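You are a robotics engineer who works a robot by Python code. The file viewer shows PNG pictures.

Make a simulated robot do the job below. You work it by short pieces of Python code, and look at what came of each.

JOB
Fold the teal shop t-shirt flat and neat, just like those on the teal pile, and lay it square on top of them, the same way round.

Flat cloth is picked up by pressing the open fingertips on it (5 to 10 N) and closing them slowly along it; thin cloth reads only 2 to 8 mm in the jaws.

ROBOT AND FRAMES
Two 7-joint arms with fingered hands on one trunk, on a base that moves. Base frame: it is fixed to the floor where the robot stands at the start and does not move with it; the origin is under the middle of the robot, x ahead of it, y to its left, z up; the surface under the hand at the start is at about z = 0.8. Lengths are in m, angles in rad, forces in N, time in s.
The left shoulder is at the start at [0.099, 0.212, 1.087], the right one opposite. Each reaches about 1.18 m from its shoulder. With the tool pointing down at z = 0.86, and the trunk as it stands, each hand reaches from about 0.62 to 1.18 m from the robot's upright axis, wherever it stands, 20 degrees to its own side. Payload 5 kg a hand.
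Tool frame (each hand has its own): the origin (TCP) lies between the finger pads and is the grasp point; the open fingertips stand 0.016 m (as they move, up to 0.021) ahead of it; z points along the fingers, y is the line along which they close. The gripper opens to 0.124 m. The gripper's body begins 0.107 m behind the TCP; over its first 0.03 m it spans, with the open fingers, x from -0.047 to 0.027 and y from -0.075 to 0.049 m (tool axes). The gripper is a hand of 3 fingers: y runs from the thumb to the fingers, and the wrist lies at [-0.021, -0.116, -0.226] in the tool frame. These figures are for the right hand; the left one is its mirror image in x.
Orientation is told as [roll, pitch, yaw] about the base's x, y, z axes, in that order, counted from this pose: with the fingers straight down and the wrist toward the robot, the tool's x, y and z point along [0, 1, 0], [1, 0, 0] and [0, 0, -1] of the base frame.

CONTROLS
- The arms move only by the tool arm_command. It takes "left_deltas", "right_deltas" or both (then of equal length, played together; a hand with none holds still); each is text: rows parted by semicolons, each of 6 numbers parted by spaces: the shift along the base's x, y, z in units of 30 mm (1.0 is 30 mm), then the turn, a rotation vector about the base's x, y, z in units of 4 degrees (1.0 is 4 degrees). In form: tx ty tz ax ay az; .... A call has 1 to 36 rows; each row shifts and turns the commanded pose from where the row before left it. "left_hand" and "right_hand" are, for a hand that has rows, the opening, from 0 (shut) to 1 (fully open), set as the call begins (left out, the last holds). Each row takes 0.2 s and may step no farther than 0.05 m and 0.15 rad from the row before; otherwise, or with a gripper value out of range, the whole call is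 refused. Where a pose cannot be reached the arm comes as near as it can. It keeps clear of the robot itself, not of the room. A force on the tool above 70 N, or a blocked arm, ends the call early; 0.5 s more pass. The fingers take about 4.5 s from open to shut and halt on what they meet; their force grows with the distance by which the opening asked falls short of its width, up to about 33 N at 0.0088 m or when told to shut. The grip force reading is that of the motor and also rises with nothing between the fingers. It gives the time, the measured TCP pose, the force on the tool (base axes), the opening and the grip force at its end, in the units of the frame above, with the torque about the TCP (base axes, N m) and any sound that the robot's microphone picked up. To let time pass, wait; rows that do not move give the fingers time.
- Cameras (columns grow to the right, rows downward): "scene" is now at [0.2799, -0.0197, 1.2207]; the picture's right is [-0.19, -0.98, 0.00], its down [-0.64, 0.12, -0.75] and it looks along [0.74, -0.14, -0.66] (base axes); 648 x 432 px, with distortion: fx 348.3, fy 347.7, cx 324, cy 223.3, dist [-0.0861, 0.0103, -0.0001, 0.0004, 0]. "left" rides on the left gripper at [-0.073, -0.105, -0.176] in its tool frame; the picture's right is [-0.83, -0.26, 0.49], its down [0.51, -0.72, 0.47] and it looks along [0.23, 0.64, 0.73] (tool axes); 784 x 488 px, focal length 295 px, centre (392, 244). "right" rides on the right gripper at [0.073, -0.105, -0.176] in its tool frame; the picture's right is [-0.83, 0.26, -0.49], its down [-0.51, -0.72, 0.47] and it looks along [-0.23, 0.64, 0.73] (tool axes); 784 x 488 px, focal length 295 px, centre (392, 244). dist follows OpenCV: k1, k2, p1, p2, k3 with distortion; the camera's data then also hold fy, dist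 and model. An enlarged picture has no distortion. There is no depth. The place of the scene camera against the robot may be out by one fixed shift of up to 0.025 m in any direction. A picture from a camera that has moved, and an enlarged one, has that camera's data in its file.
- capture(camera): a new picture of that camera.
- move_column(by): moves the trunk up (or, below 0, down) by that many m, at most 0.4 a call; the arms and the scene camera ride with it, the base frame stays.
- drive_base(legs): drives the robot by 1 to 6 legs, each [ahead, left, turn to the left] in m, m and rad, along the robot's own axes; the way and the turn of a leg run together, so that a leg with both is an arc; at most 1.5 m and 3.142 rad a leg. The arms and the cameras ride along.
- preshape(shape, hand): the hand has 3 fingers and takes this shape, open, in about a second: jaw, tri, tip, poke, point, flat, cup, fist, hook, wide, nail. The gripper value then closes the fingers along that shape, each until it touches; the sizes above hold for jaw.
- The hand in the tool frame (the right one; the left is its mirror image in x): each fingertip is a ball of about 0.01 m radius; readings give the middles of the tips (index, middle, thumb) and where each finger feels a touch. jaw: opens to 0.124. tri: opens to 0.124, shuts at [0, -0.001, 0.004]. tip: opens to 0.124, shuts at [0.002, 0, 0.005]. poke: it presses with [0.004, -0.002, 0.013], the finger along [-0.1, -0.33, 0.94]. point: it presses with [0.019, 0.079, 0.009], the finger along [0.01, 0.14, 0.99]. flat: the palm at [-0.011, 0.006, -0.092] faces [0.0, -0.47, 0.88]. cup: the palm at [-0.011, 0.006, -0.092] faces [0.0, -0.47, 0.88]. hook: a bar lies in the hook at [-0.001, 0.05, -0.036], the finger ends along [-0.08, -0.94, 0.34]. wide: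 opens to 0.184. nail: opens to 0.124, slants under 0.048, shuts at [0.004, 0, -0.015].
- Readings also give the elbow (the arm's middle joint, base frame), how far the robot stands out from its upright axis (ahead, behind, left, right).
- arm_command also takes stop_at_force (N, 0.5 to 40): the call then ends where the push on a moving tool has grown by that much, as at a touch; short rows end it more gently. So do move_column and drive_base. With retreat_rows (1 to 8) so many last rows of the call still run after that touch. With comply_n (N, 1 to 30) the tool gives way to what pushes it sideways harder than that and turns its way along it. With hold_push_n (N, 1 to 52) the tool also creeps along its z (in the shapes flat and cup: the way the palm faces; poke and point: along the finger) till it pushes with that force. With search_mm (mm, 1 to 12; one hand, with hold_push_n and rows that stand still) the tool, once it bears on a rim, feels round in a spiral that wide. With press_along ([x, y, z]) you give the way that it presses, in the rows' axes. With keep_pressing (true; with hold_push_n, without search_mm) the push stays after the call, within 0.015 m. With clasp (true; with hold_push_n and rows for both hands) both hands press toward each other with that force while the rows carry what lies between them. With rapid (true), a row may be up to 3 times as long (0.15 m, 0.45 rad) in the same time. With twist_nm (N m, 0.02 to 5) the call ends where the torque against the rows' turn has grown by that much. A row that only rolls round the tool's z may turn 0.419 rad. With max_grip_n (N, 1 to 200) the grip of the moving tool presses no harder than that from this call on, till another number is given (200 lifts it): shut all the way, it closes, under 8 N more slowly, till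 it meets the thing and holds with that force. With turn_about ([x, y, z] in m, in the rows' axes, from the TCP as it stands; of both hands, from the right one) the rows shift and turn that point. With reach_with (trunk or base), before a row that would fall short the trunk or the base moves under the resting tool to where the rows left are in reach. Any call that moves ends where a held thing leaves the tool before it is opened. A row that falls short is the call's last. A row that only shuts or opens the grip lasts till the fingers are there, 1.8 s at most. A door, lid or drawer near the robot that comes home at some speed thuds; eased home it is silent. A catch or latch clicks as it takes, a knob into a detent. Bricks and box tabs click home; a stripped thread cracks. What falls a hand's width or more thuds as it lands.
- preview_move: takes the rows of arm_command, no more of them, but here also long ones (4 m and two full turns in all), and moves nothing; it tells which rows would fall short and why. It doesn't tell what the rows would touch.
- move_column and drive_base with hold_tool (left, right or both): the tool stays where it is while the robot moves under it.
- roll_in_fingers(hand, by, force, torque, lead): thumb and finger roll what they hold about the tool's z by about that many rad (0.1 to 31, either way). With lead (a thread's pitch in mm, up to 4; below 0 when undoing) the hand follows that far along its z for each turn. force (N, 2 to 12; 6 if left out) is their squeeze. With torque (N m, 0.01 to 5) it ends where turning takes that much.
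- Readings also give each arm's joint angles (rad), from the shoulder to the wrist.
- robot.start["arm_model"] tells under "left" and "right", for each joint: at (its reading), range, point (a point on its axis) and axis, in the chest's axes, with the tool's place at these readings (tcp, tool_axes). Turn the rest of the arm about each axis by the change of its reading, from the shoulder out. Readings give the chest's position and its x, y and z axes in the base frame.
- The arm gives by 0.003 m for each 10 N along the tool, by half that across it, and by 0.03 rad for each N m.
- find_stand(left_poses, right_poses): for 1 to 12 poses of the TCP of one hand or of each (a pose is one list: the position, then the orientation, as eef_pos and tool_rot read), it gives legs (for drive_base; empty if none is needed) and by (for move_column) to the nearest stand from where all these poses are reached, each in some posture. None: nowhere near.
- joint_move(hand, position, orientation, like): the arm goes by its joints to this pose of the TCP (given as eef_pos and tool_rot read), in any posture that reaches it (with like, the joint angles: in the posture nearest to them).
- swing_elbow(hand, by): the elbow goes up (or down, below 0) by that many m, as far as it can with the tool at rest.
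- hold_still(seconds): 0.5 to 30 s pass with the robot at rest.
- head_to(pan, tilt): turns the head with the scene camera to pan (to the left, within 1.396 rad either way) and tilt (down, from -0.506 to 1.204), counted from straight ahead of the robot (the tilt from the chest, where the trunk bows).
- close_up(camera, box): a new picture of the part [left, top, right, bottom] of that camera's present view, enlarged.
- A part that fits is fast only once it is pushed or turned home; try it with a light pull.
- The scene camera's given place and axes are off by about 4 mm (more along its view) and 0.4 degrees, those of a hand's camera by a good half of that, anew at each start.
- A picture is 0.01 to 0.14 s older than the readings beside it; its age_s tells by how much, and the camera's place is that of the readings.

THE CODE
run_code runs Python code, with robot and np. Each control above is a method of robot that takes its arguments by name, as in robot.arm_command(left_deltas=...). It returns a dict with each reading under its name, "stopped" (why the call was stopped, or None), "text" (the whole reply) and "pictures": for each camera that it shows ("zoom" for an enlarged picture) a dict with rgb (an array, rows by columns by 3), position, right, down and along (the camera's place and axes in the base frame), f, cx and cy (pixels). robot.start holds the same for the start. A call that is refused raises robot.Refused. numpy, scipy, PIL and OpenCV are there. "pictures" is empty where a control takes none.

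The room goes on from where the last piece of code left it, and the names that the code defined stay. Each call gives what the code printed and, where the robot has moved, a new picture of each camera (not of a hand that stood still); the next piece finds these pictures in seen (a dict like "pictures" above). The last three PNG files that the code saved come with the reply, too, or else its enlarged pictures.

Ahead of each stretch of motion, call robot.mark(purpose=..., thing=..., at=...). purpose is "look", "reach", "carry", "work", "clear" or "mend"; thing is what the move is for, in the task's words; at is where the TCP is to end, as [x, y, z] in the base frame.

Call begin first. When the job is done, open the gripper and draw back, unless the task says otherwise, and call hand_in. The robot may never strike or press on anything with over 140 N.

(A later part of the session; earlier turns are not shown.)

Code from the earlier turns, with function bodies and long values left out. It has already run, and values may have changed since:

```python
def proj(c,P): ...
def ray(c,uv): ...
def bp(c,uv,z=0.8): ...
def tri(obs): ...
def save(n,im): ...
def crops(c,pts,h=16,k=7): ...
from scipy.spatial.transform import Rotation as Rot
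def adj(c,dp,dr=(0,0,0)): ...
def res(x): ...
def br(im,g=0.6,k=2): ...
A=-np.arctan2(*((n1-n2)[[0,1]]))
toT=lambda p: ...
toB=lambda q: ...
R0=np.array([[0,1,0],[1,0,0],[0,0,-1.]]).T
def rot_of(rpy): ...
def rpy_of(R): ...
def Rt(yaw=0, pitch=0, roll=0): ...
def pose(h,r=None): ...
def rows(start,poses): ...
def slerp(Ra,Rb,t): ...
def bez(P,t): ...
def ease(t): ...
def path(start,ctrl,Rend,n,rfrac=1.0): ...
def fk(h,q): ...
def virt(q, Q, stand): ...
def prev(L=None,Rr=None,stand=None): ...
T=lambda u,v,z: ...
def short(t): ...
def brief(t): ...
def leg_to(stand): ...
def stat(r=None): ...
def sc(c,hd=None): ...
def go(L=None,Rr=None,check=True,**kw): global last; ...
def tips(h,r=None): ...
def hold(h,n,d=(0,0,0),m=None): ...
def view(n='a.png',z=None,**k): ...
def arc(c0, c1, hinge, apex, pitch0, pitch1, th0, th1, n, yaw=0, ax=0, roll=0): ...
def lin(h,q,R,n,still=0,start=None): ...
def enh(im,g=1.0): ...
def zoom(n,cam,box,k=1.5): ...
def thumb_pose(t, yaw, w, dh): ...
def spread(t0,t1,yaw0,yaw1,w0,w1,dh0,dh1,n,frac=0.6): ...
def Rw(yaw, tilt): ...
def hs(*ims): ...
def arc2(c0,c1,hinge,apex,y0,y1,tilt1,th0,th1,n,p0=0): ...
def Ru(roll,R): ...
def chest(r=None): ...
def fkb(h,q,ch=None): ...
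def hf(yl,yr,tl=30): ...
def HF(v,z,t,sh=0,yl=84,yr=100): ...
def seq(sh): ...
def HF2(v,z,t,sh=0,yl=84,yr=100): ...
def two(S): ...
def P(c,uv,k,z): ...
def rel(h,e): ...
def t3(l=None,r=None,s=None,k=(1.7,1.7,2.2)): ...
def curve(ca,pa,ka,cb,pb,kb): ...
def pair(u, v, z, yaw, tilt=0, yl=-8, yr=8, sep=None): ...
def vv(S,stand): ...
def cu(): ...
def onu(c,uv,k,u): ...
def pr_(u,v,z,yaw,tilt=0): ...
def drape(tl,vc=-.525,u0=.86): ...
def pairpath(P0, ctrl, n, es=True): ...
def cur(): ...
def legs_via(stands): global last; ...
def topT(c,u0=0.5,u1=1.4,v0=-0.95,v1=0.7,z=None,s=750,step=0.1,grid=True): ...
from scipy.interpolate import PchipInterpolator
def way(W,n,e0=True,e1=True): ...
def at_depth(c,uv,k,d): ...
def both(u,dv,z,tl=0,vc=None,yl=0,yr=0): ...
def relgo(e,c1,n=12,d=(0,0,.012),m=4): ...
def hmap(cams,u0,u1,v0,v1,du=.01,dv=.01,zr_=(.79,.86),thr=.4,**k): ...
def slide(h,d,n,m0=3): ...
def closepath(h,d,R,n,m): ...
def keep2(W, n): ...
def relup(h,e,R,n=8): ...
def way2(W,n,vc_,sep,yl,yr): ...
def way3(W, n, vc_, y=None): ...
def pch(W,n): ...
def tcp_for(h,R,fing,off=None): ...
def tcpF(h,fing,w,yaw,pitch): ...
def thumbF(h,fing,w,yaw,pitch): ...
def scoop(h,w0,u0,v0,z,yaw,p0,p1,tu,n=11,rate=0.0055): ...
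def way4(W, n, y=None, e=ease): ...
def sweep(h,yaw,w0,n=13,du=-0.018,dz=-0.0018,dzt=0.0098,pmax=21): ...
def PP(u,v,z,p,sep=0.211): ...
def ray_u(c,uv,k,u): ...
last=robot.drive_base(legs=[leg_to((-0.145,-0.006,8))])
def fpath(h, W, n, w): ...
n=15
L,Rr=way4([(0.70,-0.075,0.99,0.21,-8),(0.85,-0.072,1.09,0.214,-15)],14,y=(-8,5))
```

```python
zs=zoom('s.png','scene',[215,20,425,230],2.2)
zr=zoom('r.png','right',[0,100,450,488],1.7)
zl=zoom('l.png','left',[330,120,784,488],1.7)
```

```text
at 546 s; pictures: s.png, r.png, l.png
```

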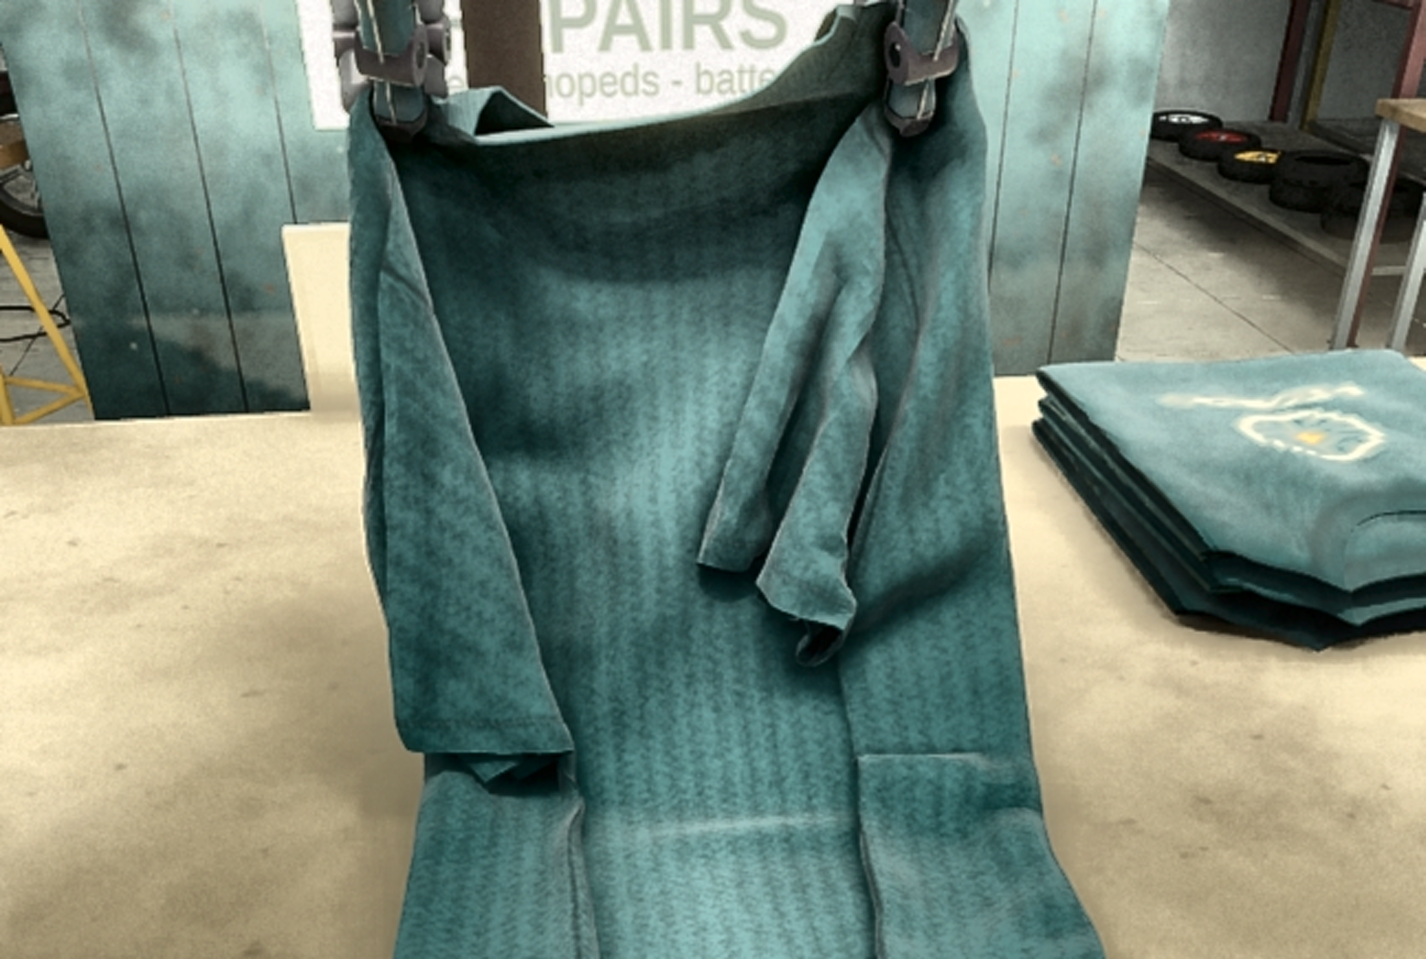

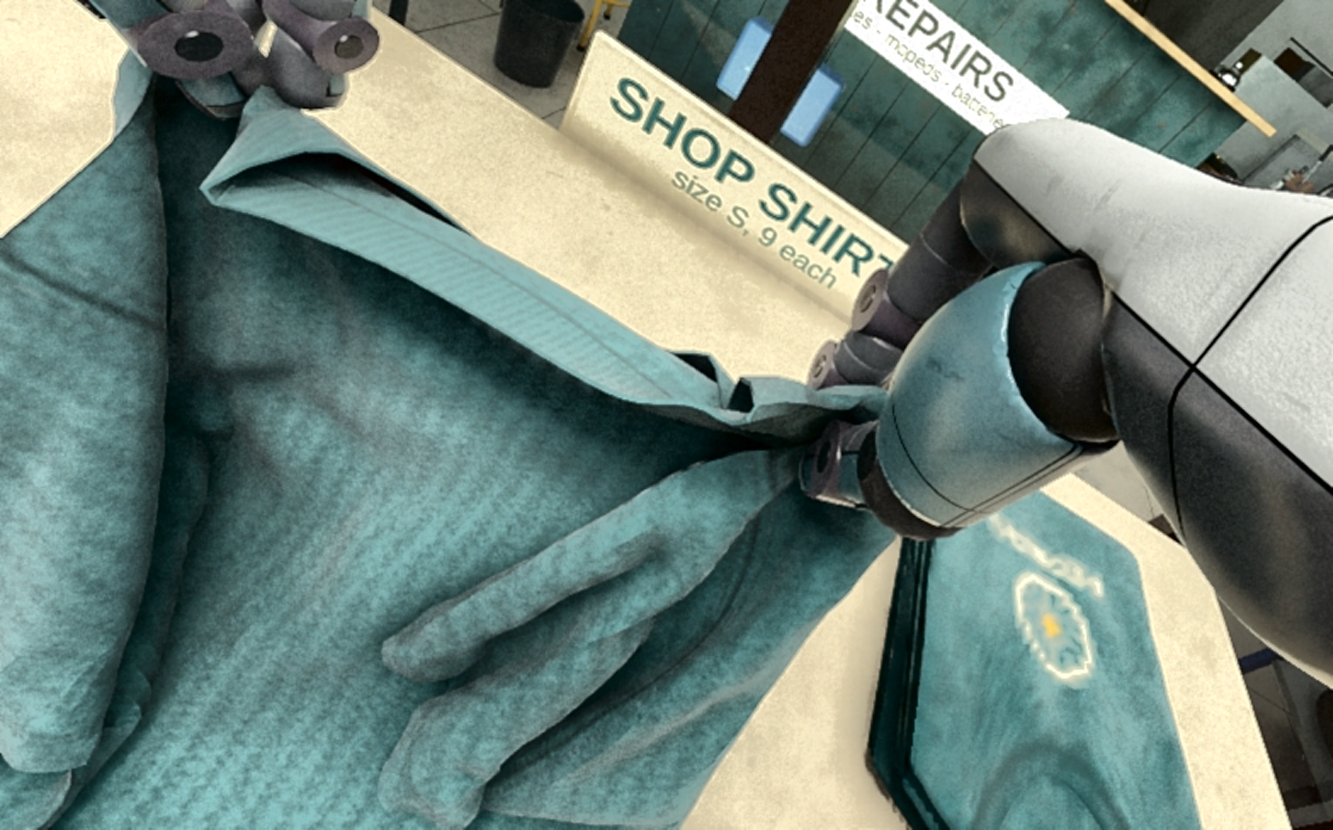

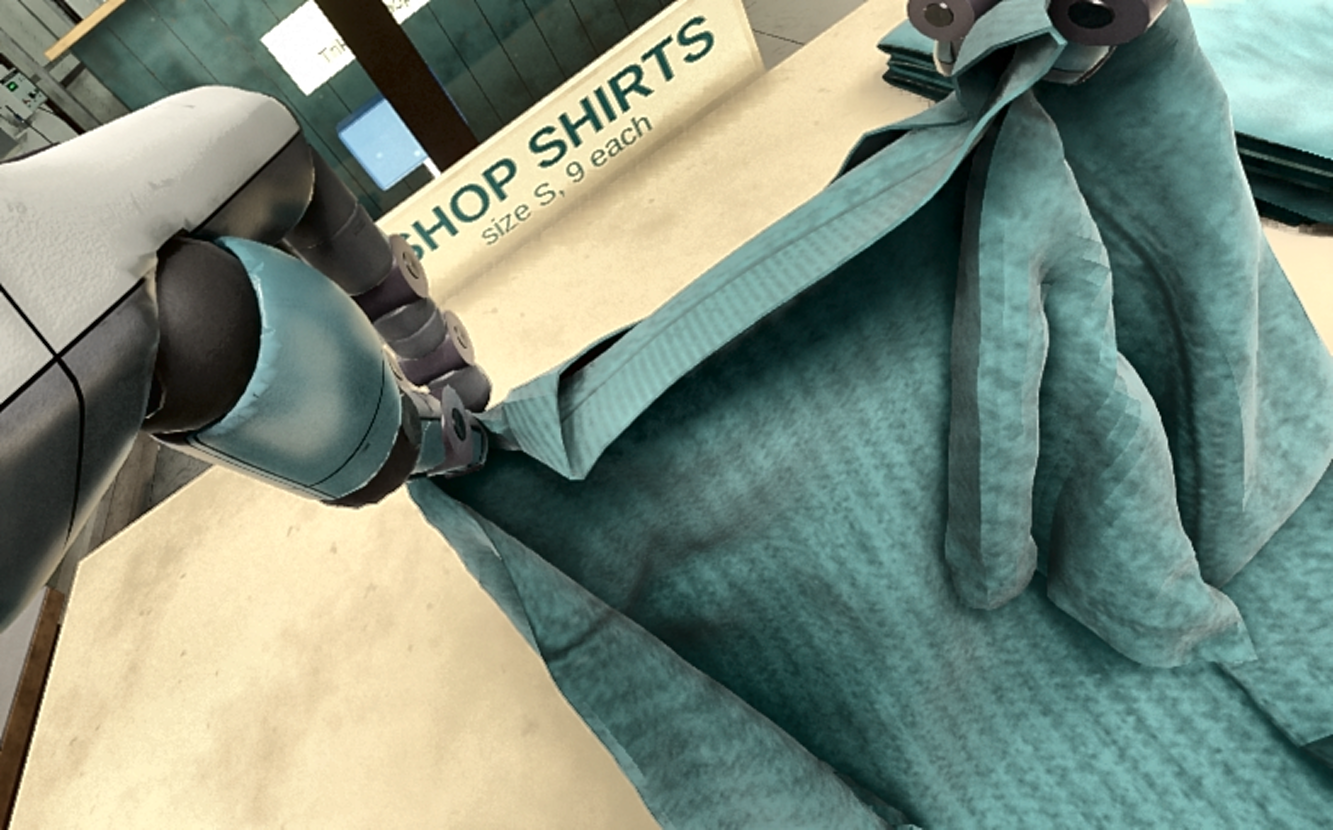

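```python
print('L sleeve inner',t3(None,(88,768),(573,750)))
print('L sleeve seam',t3((612,612),(160,328),(430,312)))
print('R sleeve a',t3((958,590),(385,665),(700,565)))
print('R sleeve b',t3((1050,595),(385,790),(758,585)))
print('L tip',t3((580,478),(202,188),(472,142)))
for p in [(410,750),(365,500),(350,200)]:
    print(p,[np.round(P(zs,p,2.2,z),3) for z in (0.84,0.88,0.92,0.96,1.0,1.04)])
view('a.png',u0=0.4,u1=0.95,v0=-0.3,v1=0.2,s=1800)
print(stat())
```

```text
L sleeve inner (array([ 0.7468, -0.0167,  0.8309]), array([0.0039, 0.0039]))
L sleeve seam (array([0.8163, 0.0278, 1.0069]), array([0.0028, 0.008 , 0.0062]))
R sleeve a (array([ 0.8039, -0.0837,  0.8925]), array([0.0063, 0.0087, 0.0028]))
R sleeve b (array([ 0.7784, -0.109 ,  0.8932]), array([0.0152, 0.0179, 0.004 ]))
L tip (array([0.8159, 0.0071, 1.0754]), array([0.0005, 0.0015, 0.0013]))
(410, 750) [array([0.745, 0.061, 0.84 ]), array([0.677, 0.055, 0.88 ]), array([0.609, 0.05 , 0.92 ]), array([0.541, 0.044, 0.96 ]), array([0.473, 0.038, 1.   ]), array([0.404, 0.033, 1.04 ])]
(365, 500) [array([1.046, 0.091, 0.84 ]), array([0.944, 0.082, 0.88 ]), array([0.843, 0.073, 0.92 ]), array([0.742, 0.064, 0.96 ]), array([0.64 , 0.055, 1.   ]), array([0.539, 0.046, 1.04 ])]
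(350, 200) [array([1.837, 0.132, 0.84 ]), array([1.648, 0.118, 0.88 ]), array([1.459, 0.105, 0.92 ]), array([1.271, 0.091, 0.96 ]), array([1.082, 0.078, 1.   ]), array([0.893, 0.064, 1.04 ])]
t 545.3 stopped None
left [0.8503 0.0342 1.0896] ypr [ -7.8 -15.1  -0.1] F [-1.6 -0.9 -0.8] w 0.0 g 33.0 q [2.374, 0.26, -1.419, 1.206, 1.061, -1.112, 0.768] elb [0.37 0.37 1.17]
right [ 0.8503 -0.1792  1.0894] ypr [  5.  -14.8   0.3] F [-0.4  0.4 -1.3] w 0.0 g 32.8 q [-0.353, 2.332, 1.082, 1.477, 1.332, -0.871, 0.859] elb [ 0.33 -0.48  1.26]
base [-0.1483 -0.0002] 8.0 chest [-0.0646  0.0085  1.0964]
None
at 546 s; pictures: a.png
```

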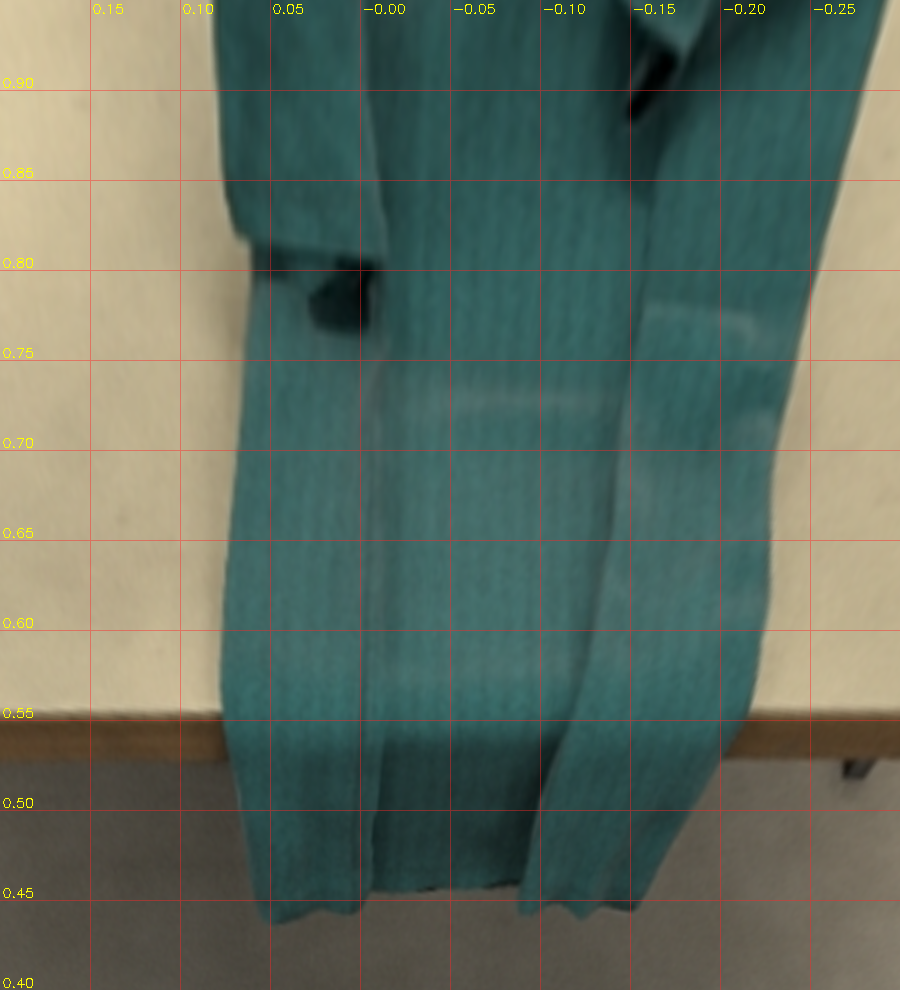

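```python
L=path(pose('left'),[T(0.92,0.035,1.13),T(0.993,0.035,1.148)],Rt(-8,-38),10)
Rr=path(pose('right'),[T(0.915,-0.18,1.11),T(0.98,-0.18,1.12)],Rt(5,-38),10)
print(brief(prev(L,Rr)))
robot.mark(purpose='work',thing='teal t-shirt: draw the hem onto the table before the half fold',at=list(map(float,L[-1][0])))
go(L,Rr)
zs=zoom('s.png','scene',[200,0,450,330],2.2)
view('a.png',u0=0.4,u1=0.95,v0=-0.3,v1=0.2,s=1800)
```

```text
OK
t 548.5 stopped None
left [0.9923 0.0353 1.1487] ypr [ -8.3 -37.8   0.1] F [-1.6 -0.3 -1.7] w 0.0 g 33.2 q [2.351, 0.101, -1.424, 0.815, 0.817, -0.654, 0.761] elb [0.39 0.3  1.16]
right [ 0.9795 -0.1794  1.1213] ypr [  5.1 -38.   -0.2] F [-0.5  0.  -1.3] w 0.0 g 32.8 q [-0.499, 2.417, 1.121, 1.264, 0.799, -0.553, 1.201] elb [ 0.37 -0.44  1.23]
base [-0.1484 -0.0003] 8.0 chest [-0.0649  0.0086  1.0964]
at 550 s; pictures: scene, right, left, s.png, a.png
```

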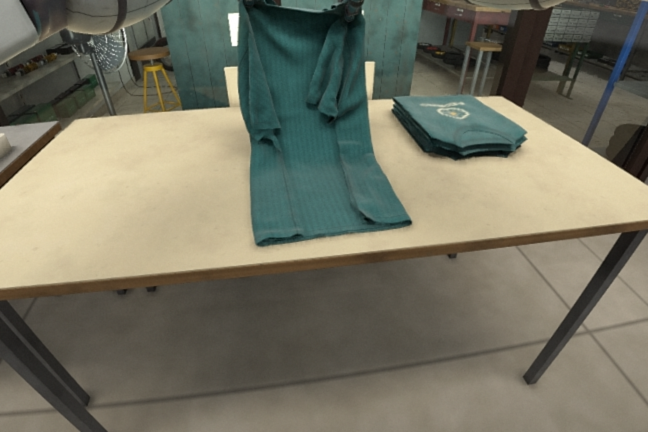

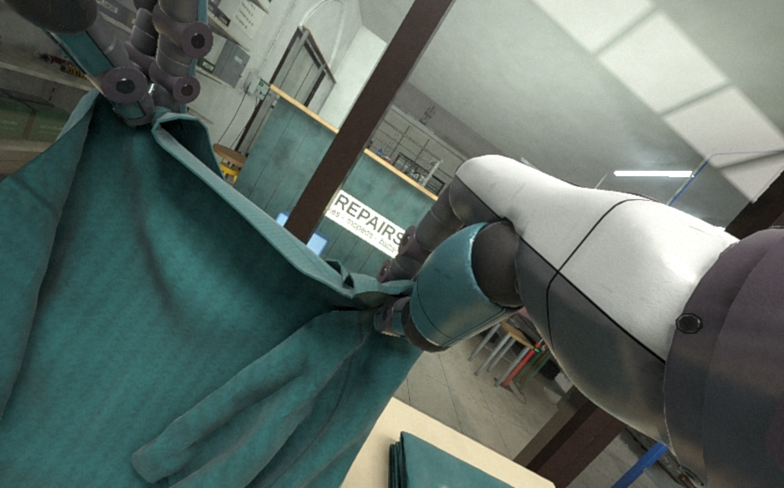

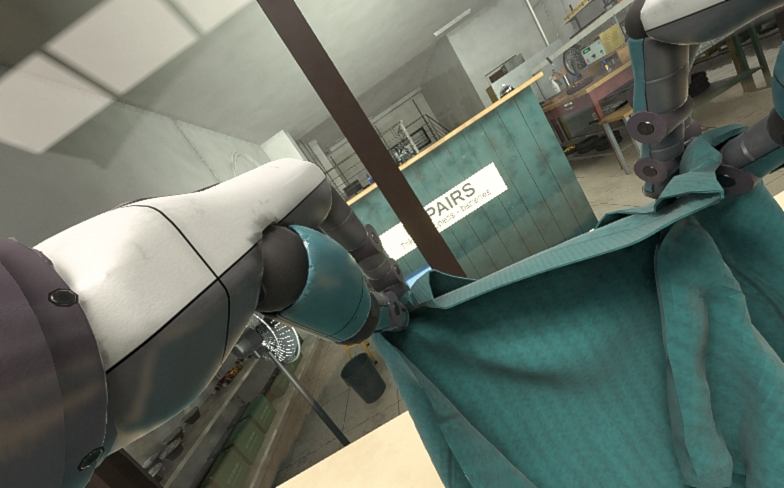

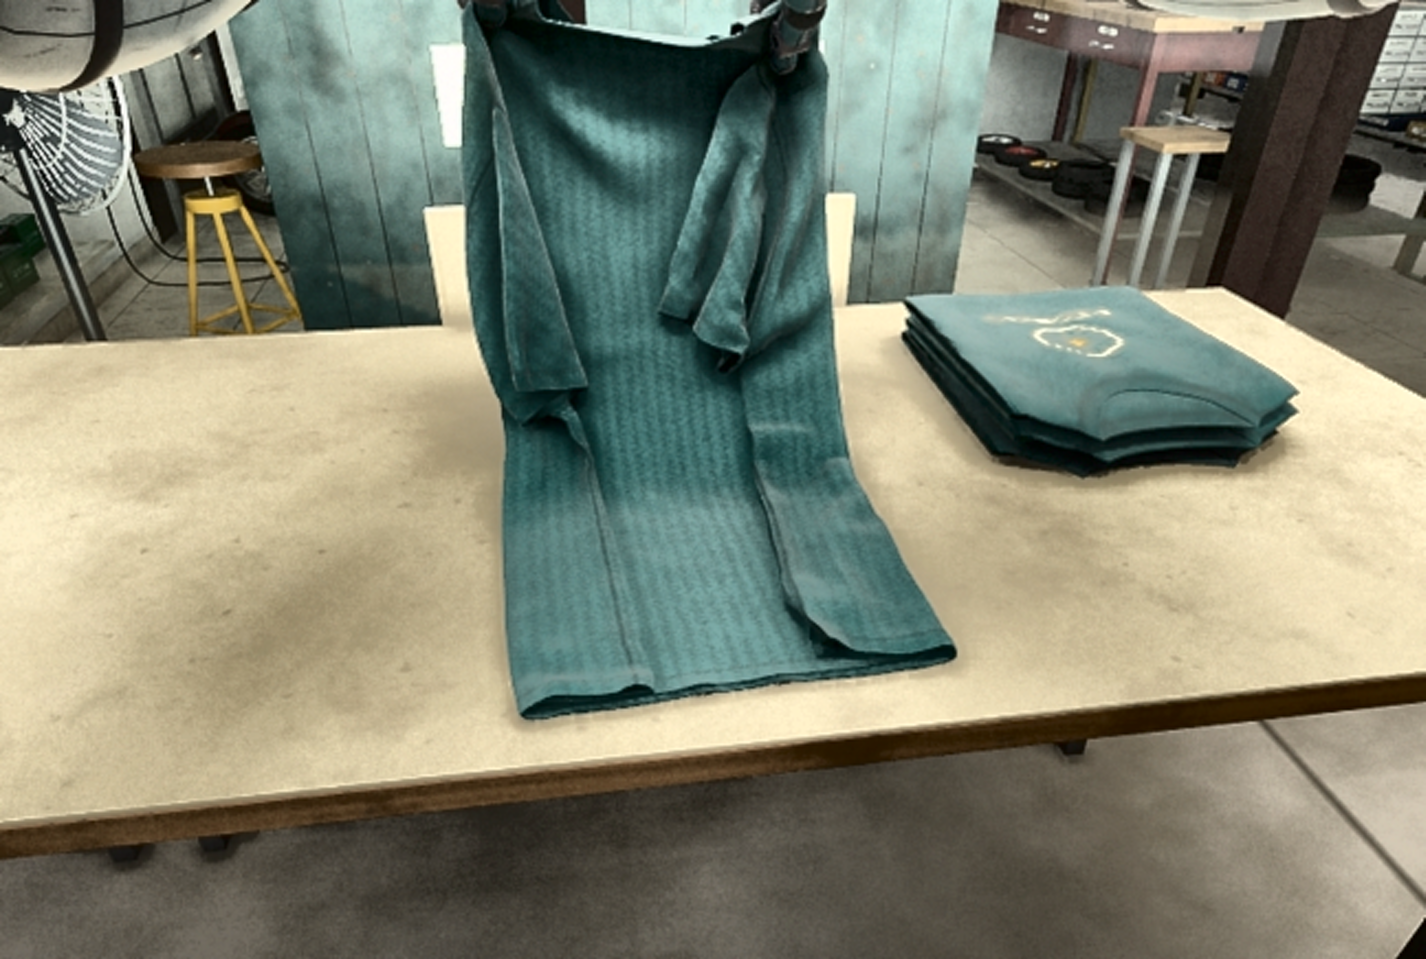

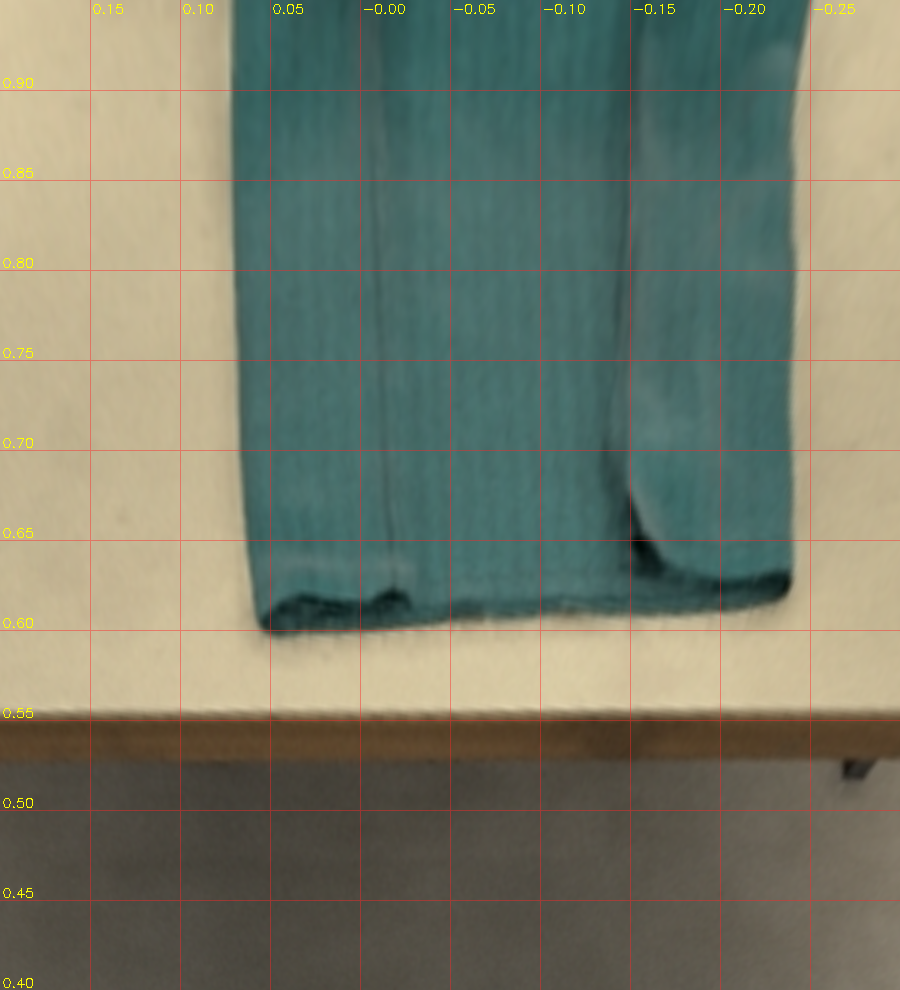

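```python
def wpath(h,W,n,e=ease,s=None):
    p,R=pose(h);E=np.degrees(Rot.from_matrix(R@R0.T).as_euler('ZYX')-[A,0,0])
    W=np.array([[*toT(p),E[0],E[1]]]+[list(x) for x in W],float)
    if s is None:s=np.r_[0,np.cumsum(np.linalg.norm(np.diff(W,axis=0)*[1,1,1,.001,.001],axis=1)+1e-6)]
    f=PchipInterpolator(s,W);o=[]
    for i in range(1,n+1):
        x=f(s[-1]*e(i/n));o.append((T(*x[:3]),Rt(*x[3:])))
    return o,s
Rr,s=wpath('right',[(0.935,-0.186,1.098,5,-32),(0.86,-0.188,1.04,5,-28),(0.77,-0.188,0.962,5,-27),(0.675,-0.188,0.872,5,-28),(0.636,-0.188,0.842,5,-30)],24)
L,_=wpath('left',[(0.937,0.029,1.130,-7,-32),(0.85,0.027,1.066,-6,-28),(0.75,0.027,0.978,-5,-27),(0.643,0.027,0.874,-5,-28),(0.597,0.027,0.838,-5,-30)],24,s=s)
print(brief(prev(L,Rr)))
robot.mark(purpose='work',thing='teal t-shirt: fold the shoulder half over the hem half',at=list(map(float,L[-1][0])))
go(L,Rr)
zs=zoom('s.png','scene',[220,100,450,300],2.2)
view('a.png',u0=0.5,u1=1.05,v0=-0.3,v1=0.2,s=1800,z=0.815)
```

```text
OK
t 555.3 stopped None
left [0.5971 0.0272 0.8382] ypr [ -5.  -29.8  -0.1] F [-0.5 -0.4 -0.8] w 0.0 g 32.7 q [2.012, 0.565, -1.625, 2.15, 0.183, -1.367, 1.531] elb [0.3 0.5 1. ]
right [ 0.6363 -0.188   0.8413] ypr [  4.9 -29.9   0.1] F [ 0.   0.5 -0.7] w 0.0 g 33.2 q [-0.681, 1.937, 1.005, 2.258, 0.155, -1.03, 1.7] elb [ 0.24 -0.6   1.12]
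base [-0.1484 -0.0003] 8.0 chest [-0.0646  0.0084  1.0971]
at 555 s; pictures: scene, right, left, s.png, a.png
```

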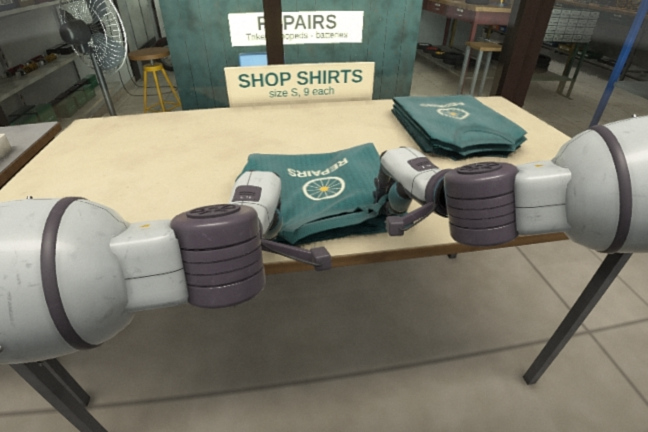

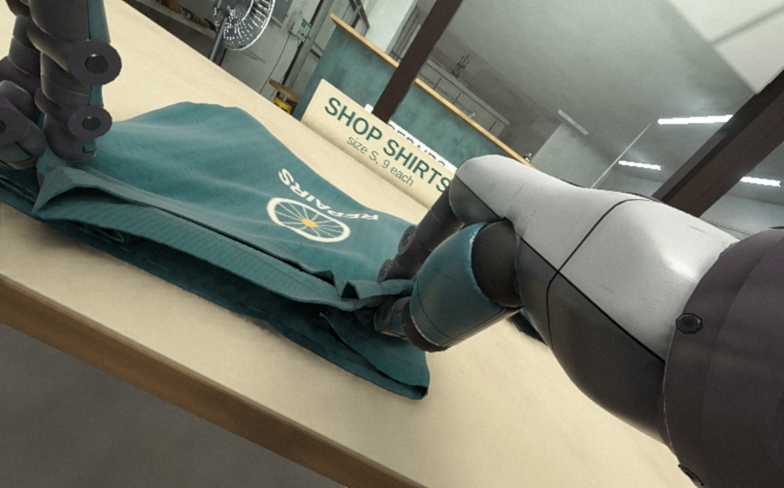

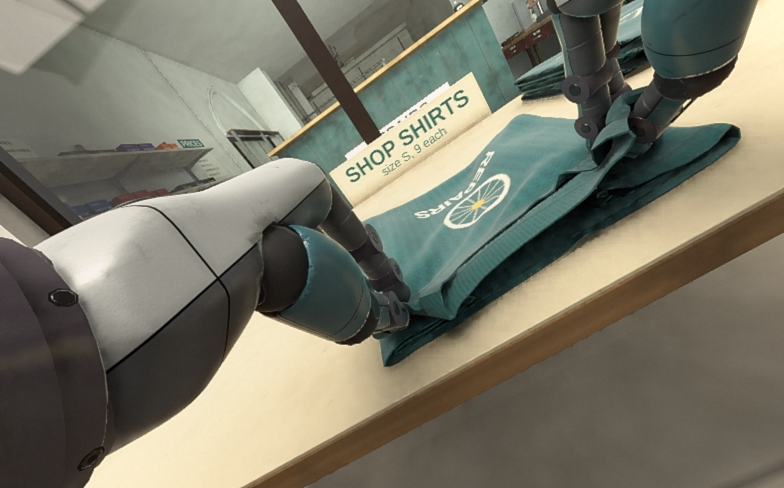

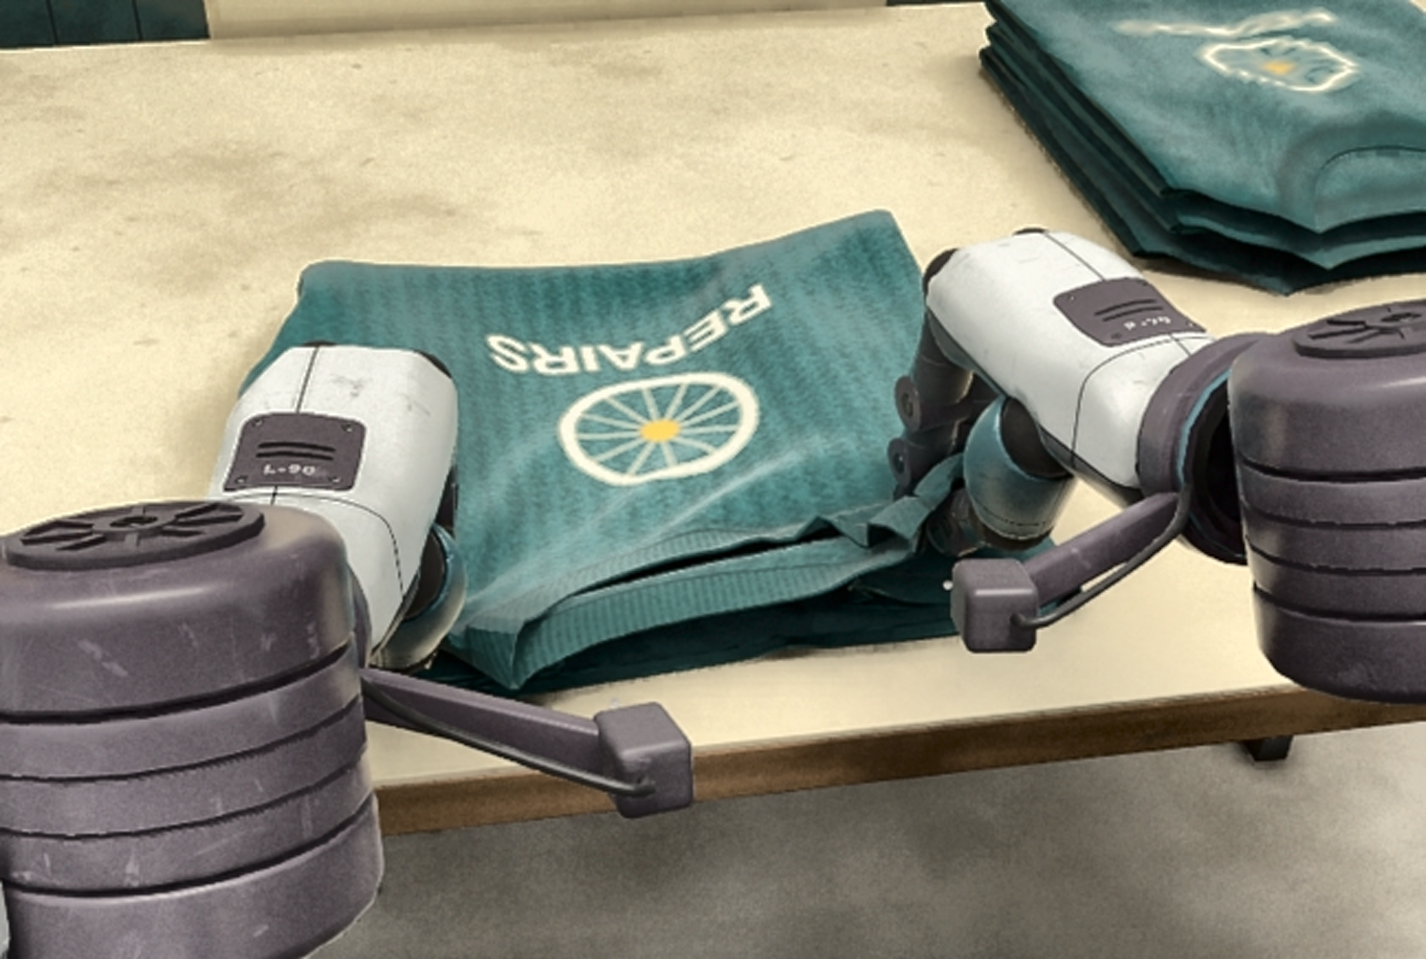

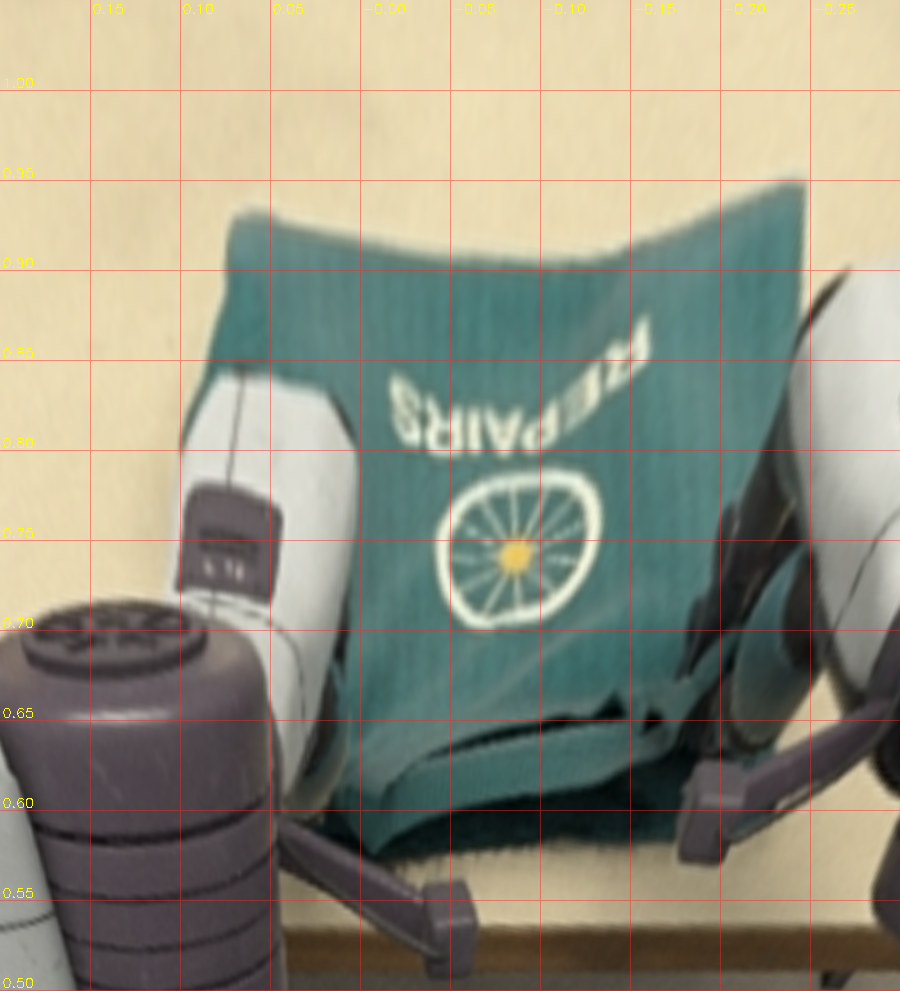

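```python
zs=zoom('s.png','scene',[230,130,420,260],2.2)
zl=zoom('l.png','left',[340,80,760,380],1.7)
zr=zoom('r.png','right',[10,80,450,410],1.7)
```

```text
at 555 s; pictures: s.png, l.png, r.png
```

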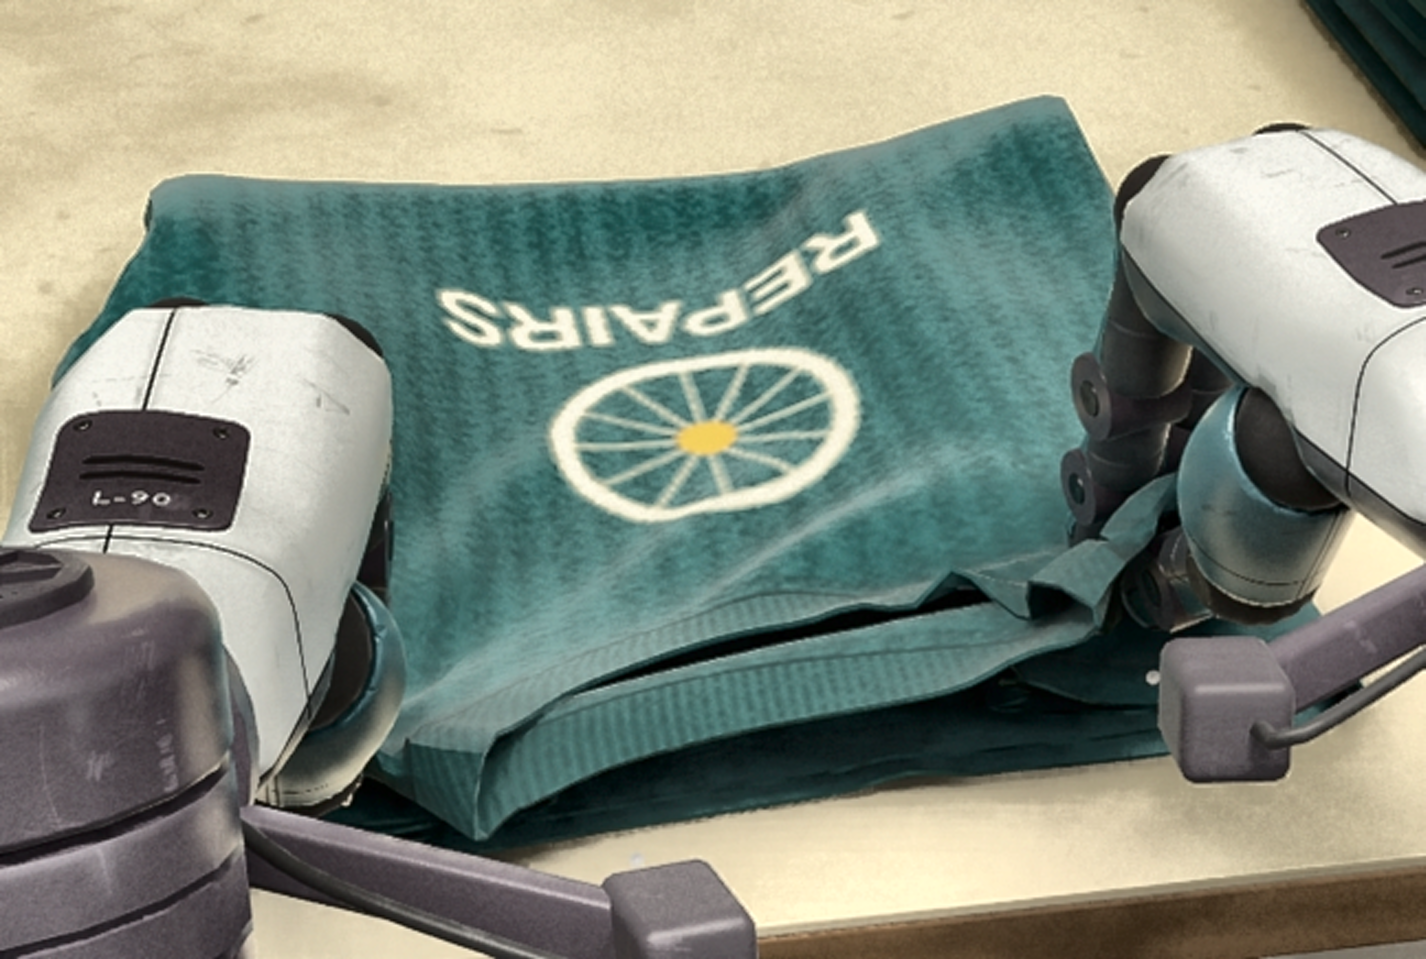

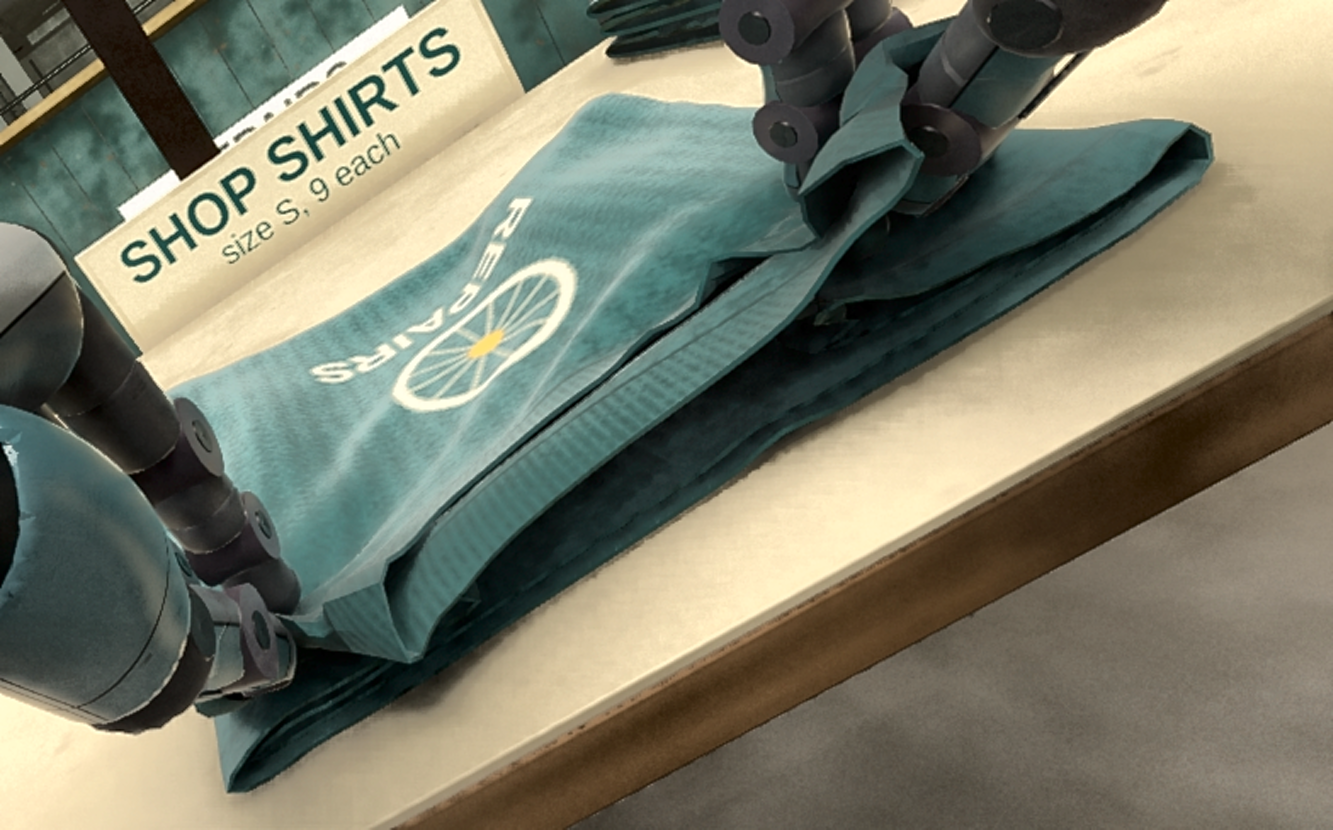

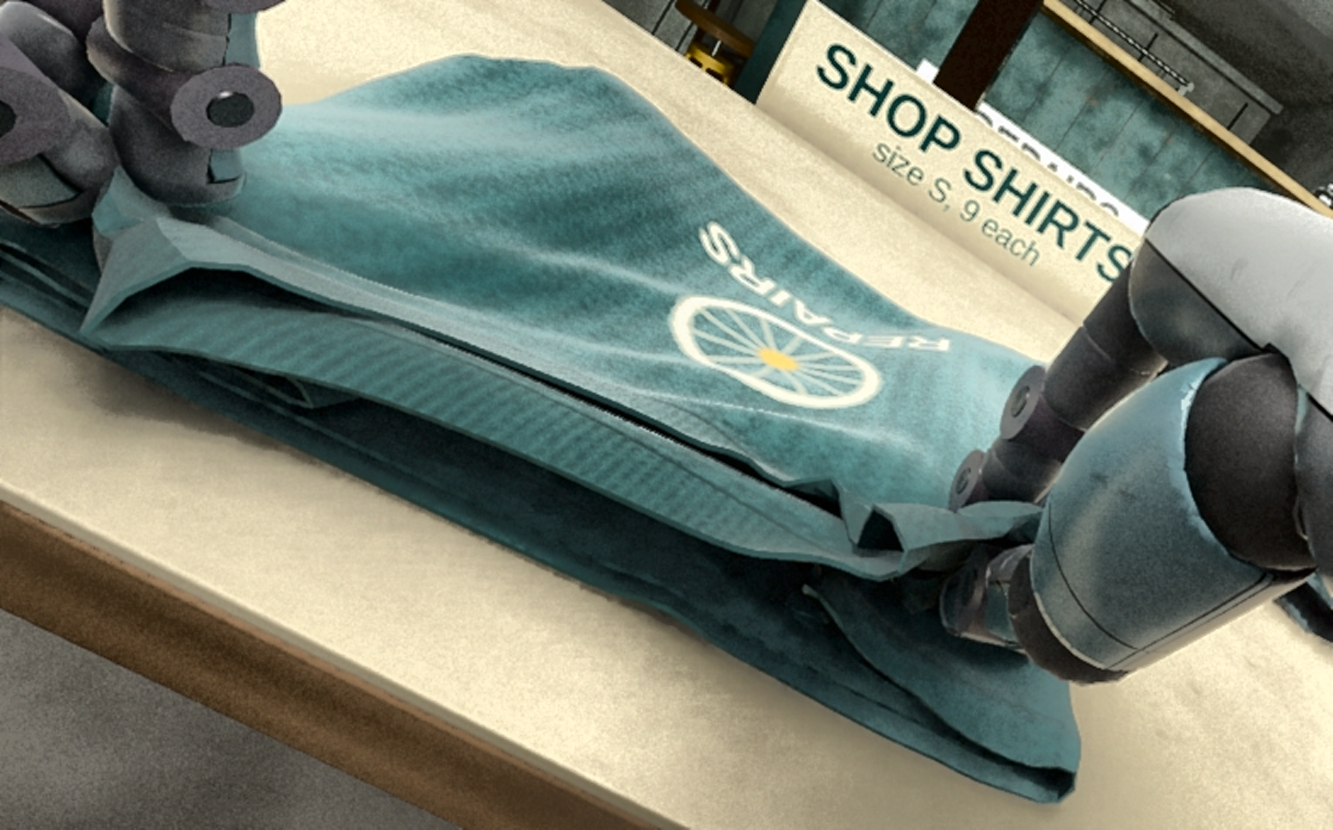

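```python
print('fold R',t3((605,95),None,(1052,97)))
print('fold L',t3(None,(600,68),(172,178)))
print('hub',t3((487,344),(777,360),(706,437)))
print('R letter',t3((513,198),None,(862,210)))
print('S letter',t3((315,372),(705,228),(442,293)))
print('L tip',t3((415,662),(82,330),(480,838)))
print('R tip',t3((918,152),(905,552),(1095,605)))
print('hem R',t3((1210,160),(1060,800),None))
print('hem L',P(zl,(232,792),1.7,0.797))
print('L bump',[P(zr,(470,55),1.7,z) for z in (0.83,0.84,0.85)],[P(zs,(60,370),2.2,z) for z in (0.81,0.83,0.85)])
print('mid fold',[P(zs,(600,185),2.2,z) for z in (0.81,0.82,0.83)],[P(zl,(380,290),1.7,z) for z in (0.81,0.82,0.83)])
```

```text
fold R (array([ 0.8923, -0.2296,  0.8398]), array([0.0019, 0.0019]))
fold L (array([0.8455, 0.0614, 0.8523]), array([0.003, 0.003]))
hub (array([ 0.7647, -0.0907,  0.8016]), array([0.0015, 0.0016, 0.0019]))
R letter (array([ 0.8397, -0.1507,  0.8321]), array([0.0018, 0.0018]))
S letter (array([ 0.8379, -0.0177,  0.8131]), array([0.0009, 0.0012, 0.001 ]))
L tip (array([ 0.574 , -0.0076,  0.8182]), array([0.0012, 0.0007, 0.0017]))
R tip (array([ 0.5934, -0.1577,  0.8539]), array([0.0009, 0.0019, 0.0013]))
hem R (array([ 0.629 , -0.251 ,  0.7879]), array([0.0006, 0.0006]))
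hem L [0.5946 0.0594 0.797 ]
L bump [array([0.8081, 0.0972, 0.83  ]), array([0.7761, 0.0766, 0.84  ]), array([0.744, 0.056, 0.85 ])] [array([0.8144, 0.0986, 0.81  ]), array([0.7795, 0.094 , 0.83  ]), array([0.7445, 0.0895, 0.85  ])]
mid fold [array([ 0.9122, -0.0774,  0.81  ]), array([ 0.8922, -0.0752,  0.82  ]), array([ 0.8722, -0.073 ,  0.83  ])] [array([ 0.9228, -0.0764,  0.81  ]), array([ 0.8835, -0.0727,  0.82  ]), array([ 0.8442, -0.0691,  0.83  ])]
at 555 s; pictures: none, as the robot has not moved
```

```python
for st in [(0.265,0.0,8),(0.26,-0.03,0),(0.25,-0.06,-5)]:
    for u in (1.23,1.255,1.28):
        o=[]
        for pt in (8,21):
            Lx=[(T(u,0.03,0.818),Rt(-5,pt))];Rx=[(T(1.21,-0.188,0.83),Rt(5,-15))]
            o.append(brief(prev(Lx,Rx,stand=st))[:110])
        print(st,u,o)
print([l for l in last['text'].split('\n') if 'stands out' in l or 'ahead' in l])
```

```text
(0.265, 0.0, 8) 1.23 ['OK', 'OK']
(0.265, 0.0, 8) 1.255 ['OK', 'OK']
(0.265, 0.0, 8) 1.28 ['OK', 'l:row 1 (row 1: the arm is stretched; short by 0.007 m and 0.017 rad; the last pose is ']
(0.26, -0.03, 0) 1.23 ['OK', 'OK']
(0.26, -0.03, 0) 1.255 ['OK', 'OK']
(0.26, -0.03, 0) 1.28 ['OK', 'OK']
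(0.25, -0.06, -5) 1.23 ['r:row 1 (row 1: joint 2 at its end (1 is at the shoulder); short by 0.013 m and 0.017 r', 'r:row 1 (row 1: joint 2 at its end (1 is at the shoulder); short by 0.013 m and 0.017 r']
(0.25, -0.06, -5) 1.255 ['r:row 1 (row 1: joint 2 at its end (1 is at the shoulder); short by 0.013 m and 0.017 r', 'r:row 1 (row 1: joint 2 at its end (1 is at the shoulder); short by 0.013 m and 0.017 r']
(0.25, -0.06, -5) 1.28 ['r:row 1 (row 1: joint 2 at its end (1 is at the shoulder); short by 0.013 m and 0.017 r', 'r:row 1 (row 1: joint 2 at its end (1 is at the shoulder); short by 0.013 m and 0.017 r']
['stands out: [0.79, 0.3, 0.51, 0.74]']
at 555 s; pictures: scene
```

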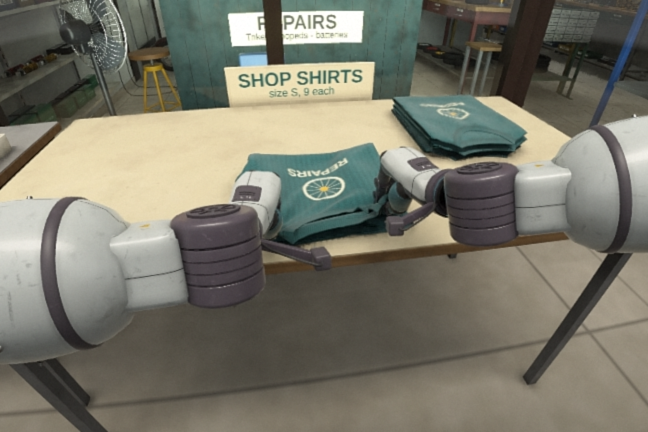

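```python
L=path(pose('left'),[T(0.63,0.027,0.842),T(0.642,0.027,0.822)],Rt(-5,-14),5)
Rr=path(pose('right'),[T(0.655,-0.188,0.843),T(0.661,-0.188,0.824)],Rt(5,-14),5)
robot.mark(purpose='mend',thing='teal t-shirt: slide it to the table edge to make room for re-laying the bulging left flap',at=list(map(float,T(0.58,0.027,0.817))))
go(L,Rr)
go(slide('left',(-0.060,0,0),8,3),slide('right',(-0.076,0,0),8,3),hold_push_n=4,press_along=[0,0,-1])
print(tips('left'),tips('right'))
view('a.png',u0=0.45,u1=1.0,v0=-0.3,v1=0.2,s=1800,z=0.80)
```

```text
t 556.9 stopped None
left [0.6413 0.0264 0.8239] ypr [ -4.8 -14.4   0. ] F [-1.3 -0.4  1.5] w 0.0 g 32.9 q [2.07, 0.503, -1.574, 1.937, 0.569, -1.281, 1.36] elb [0.32 0.48 1.03]
right [ 0.6603 -0.1872  0.826 ] ypr [  5.1 -14.    0. ] F [-1.2 -0.2  1.8] w 0.0 g 33.5 q [-0.572, 2.035, 0.97, 2.1, 0.63, -0.929, 1.461] elb [ 0.27 -0.58  1.15]
base [-0.1484 -0.0003] 8.0 chest [-0.0656  0.0088  1.097 ]
t 559.8 stopped None
left [0.5825 0.0271 0.8221] ypr [ -4.7 -14.6   0.1] F [ 0.6 -0.1  4.1] w 0.0 g 32.9 q [2.039, 0.541, -1.562, 2.091, 0.527, -1.384, 1.414] elb [0.31 0.49 1.02]
right [ 0.5852 -0.1872  0.8231] ypr [  5.  -14.2   0. ] F [ 1.4 -0.2  3.3] w 0.0 g 33.0 q [-0.548, 1.943, 0.941, 2.29, 0.553, -1.031, 1.518] elb [ 0.23 -0.6   1.14]
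base [-0.1484 -0.0003] 8.0 chest [-0.0654  0.0086  1.0969]
[[0.5918 0.0178 0.818 ]
 [0.589  0.0447 0.8178]
 [0.5762 0.0274 0.8161]] [[ 0.5897 -0.1773  0.8189]
 [ 0.5938 -0.203   0.8211]
 [ 0.5746 -0.1901  0.8169]]
at 560 s; pictures: scene, right, left, a.png
```

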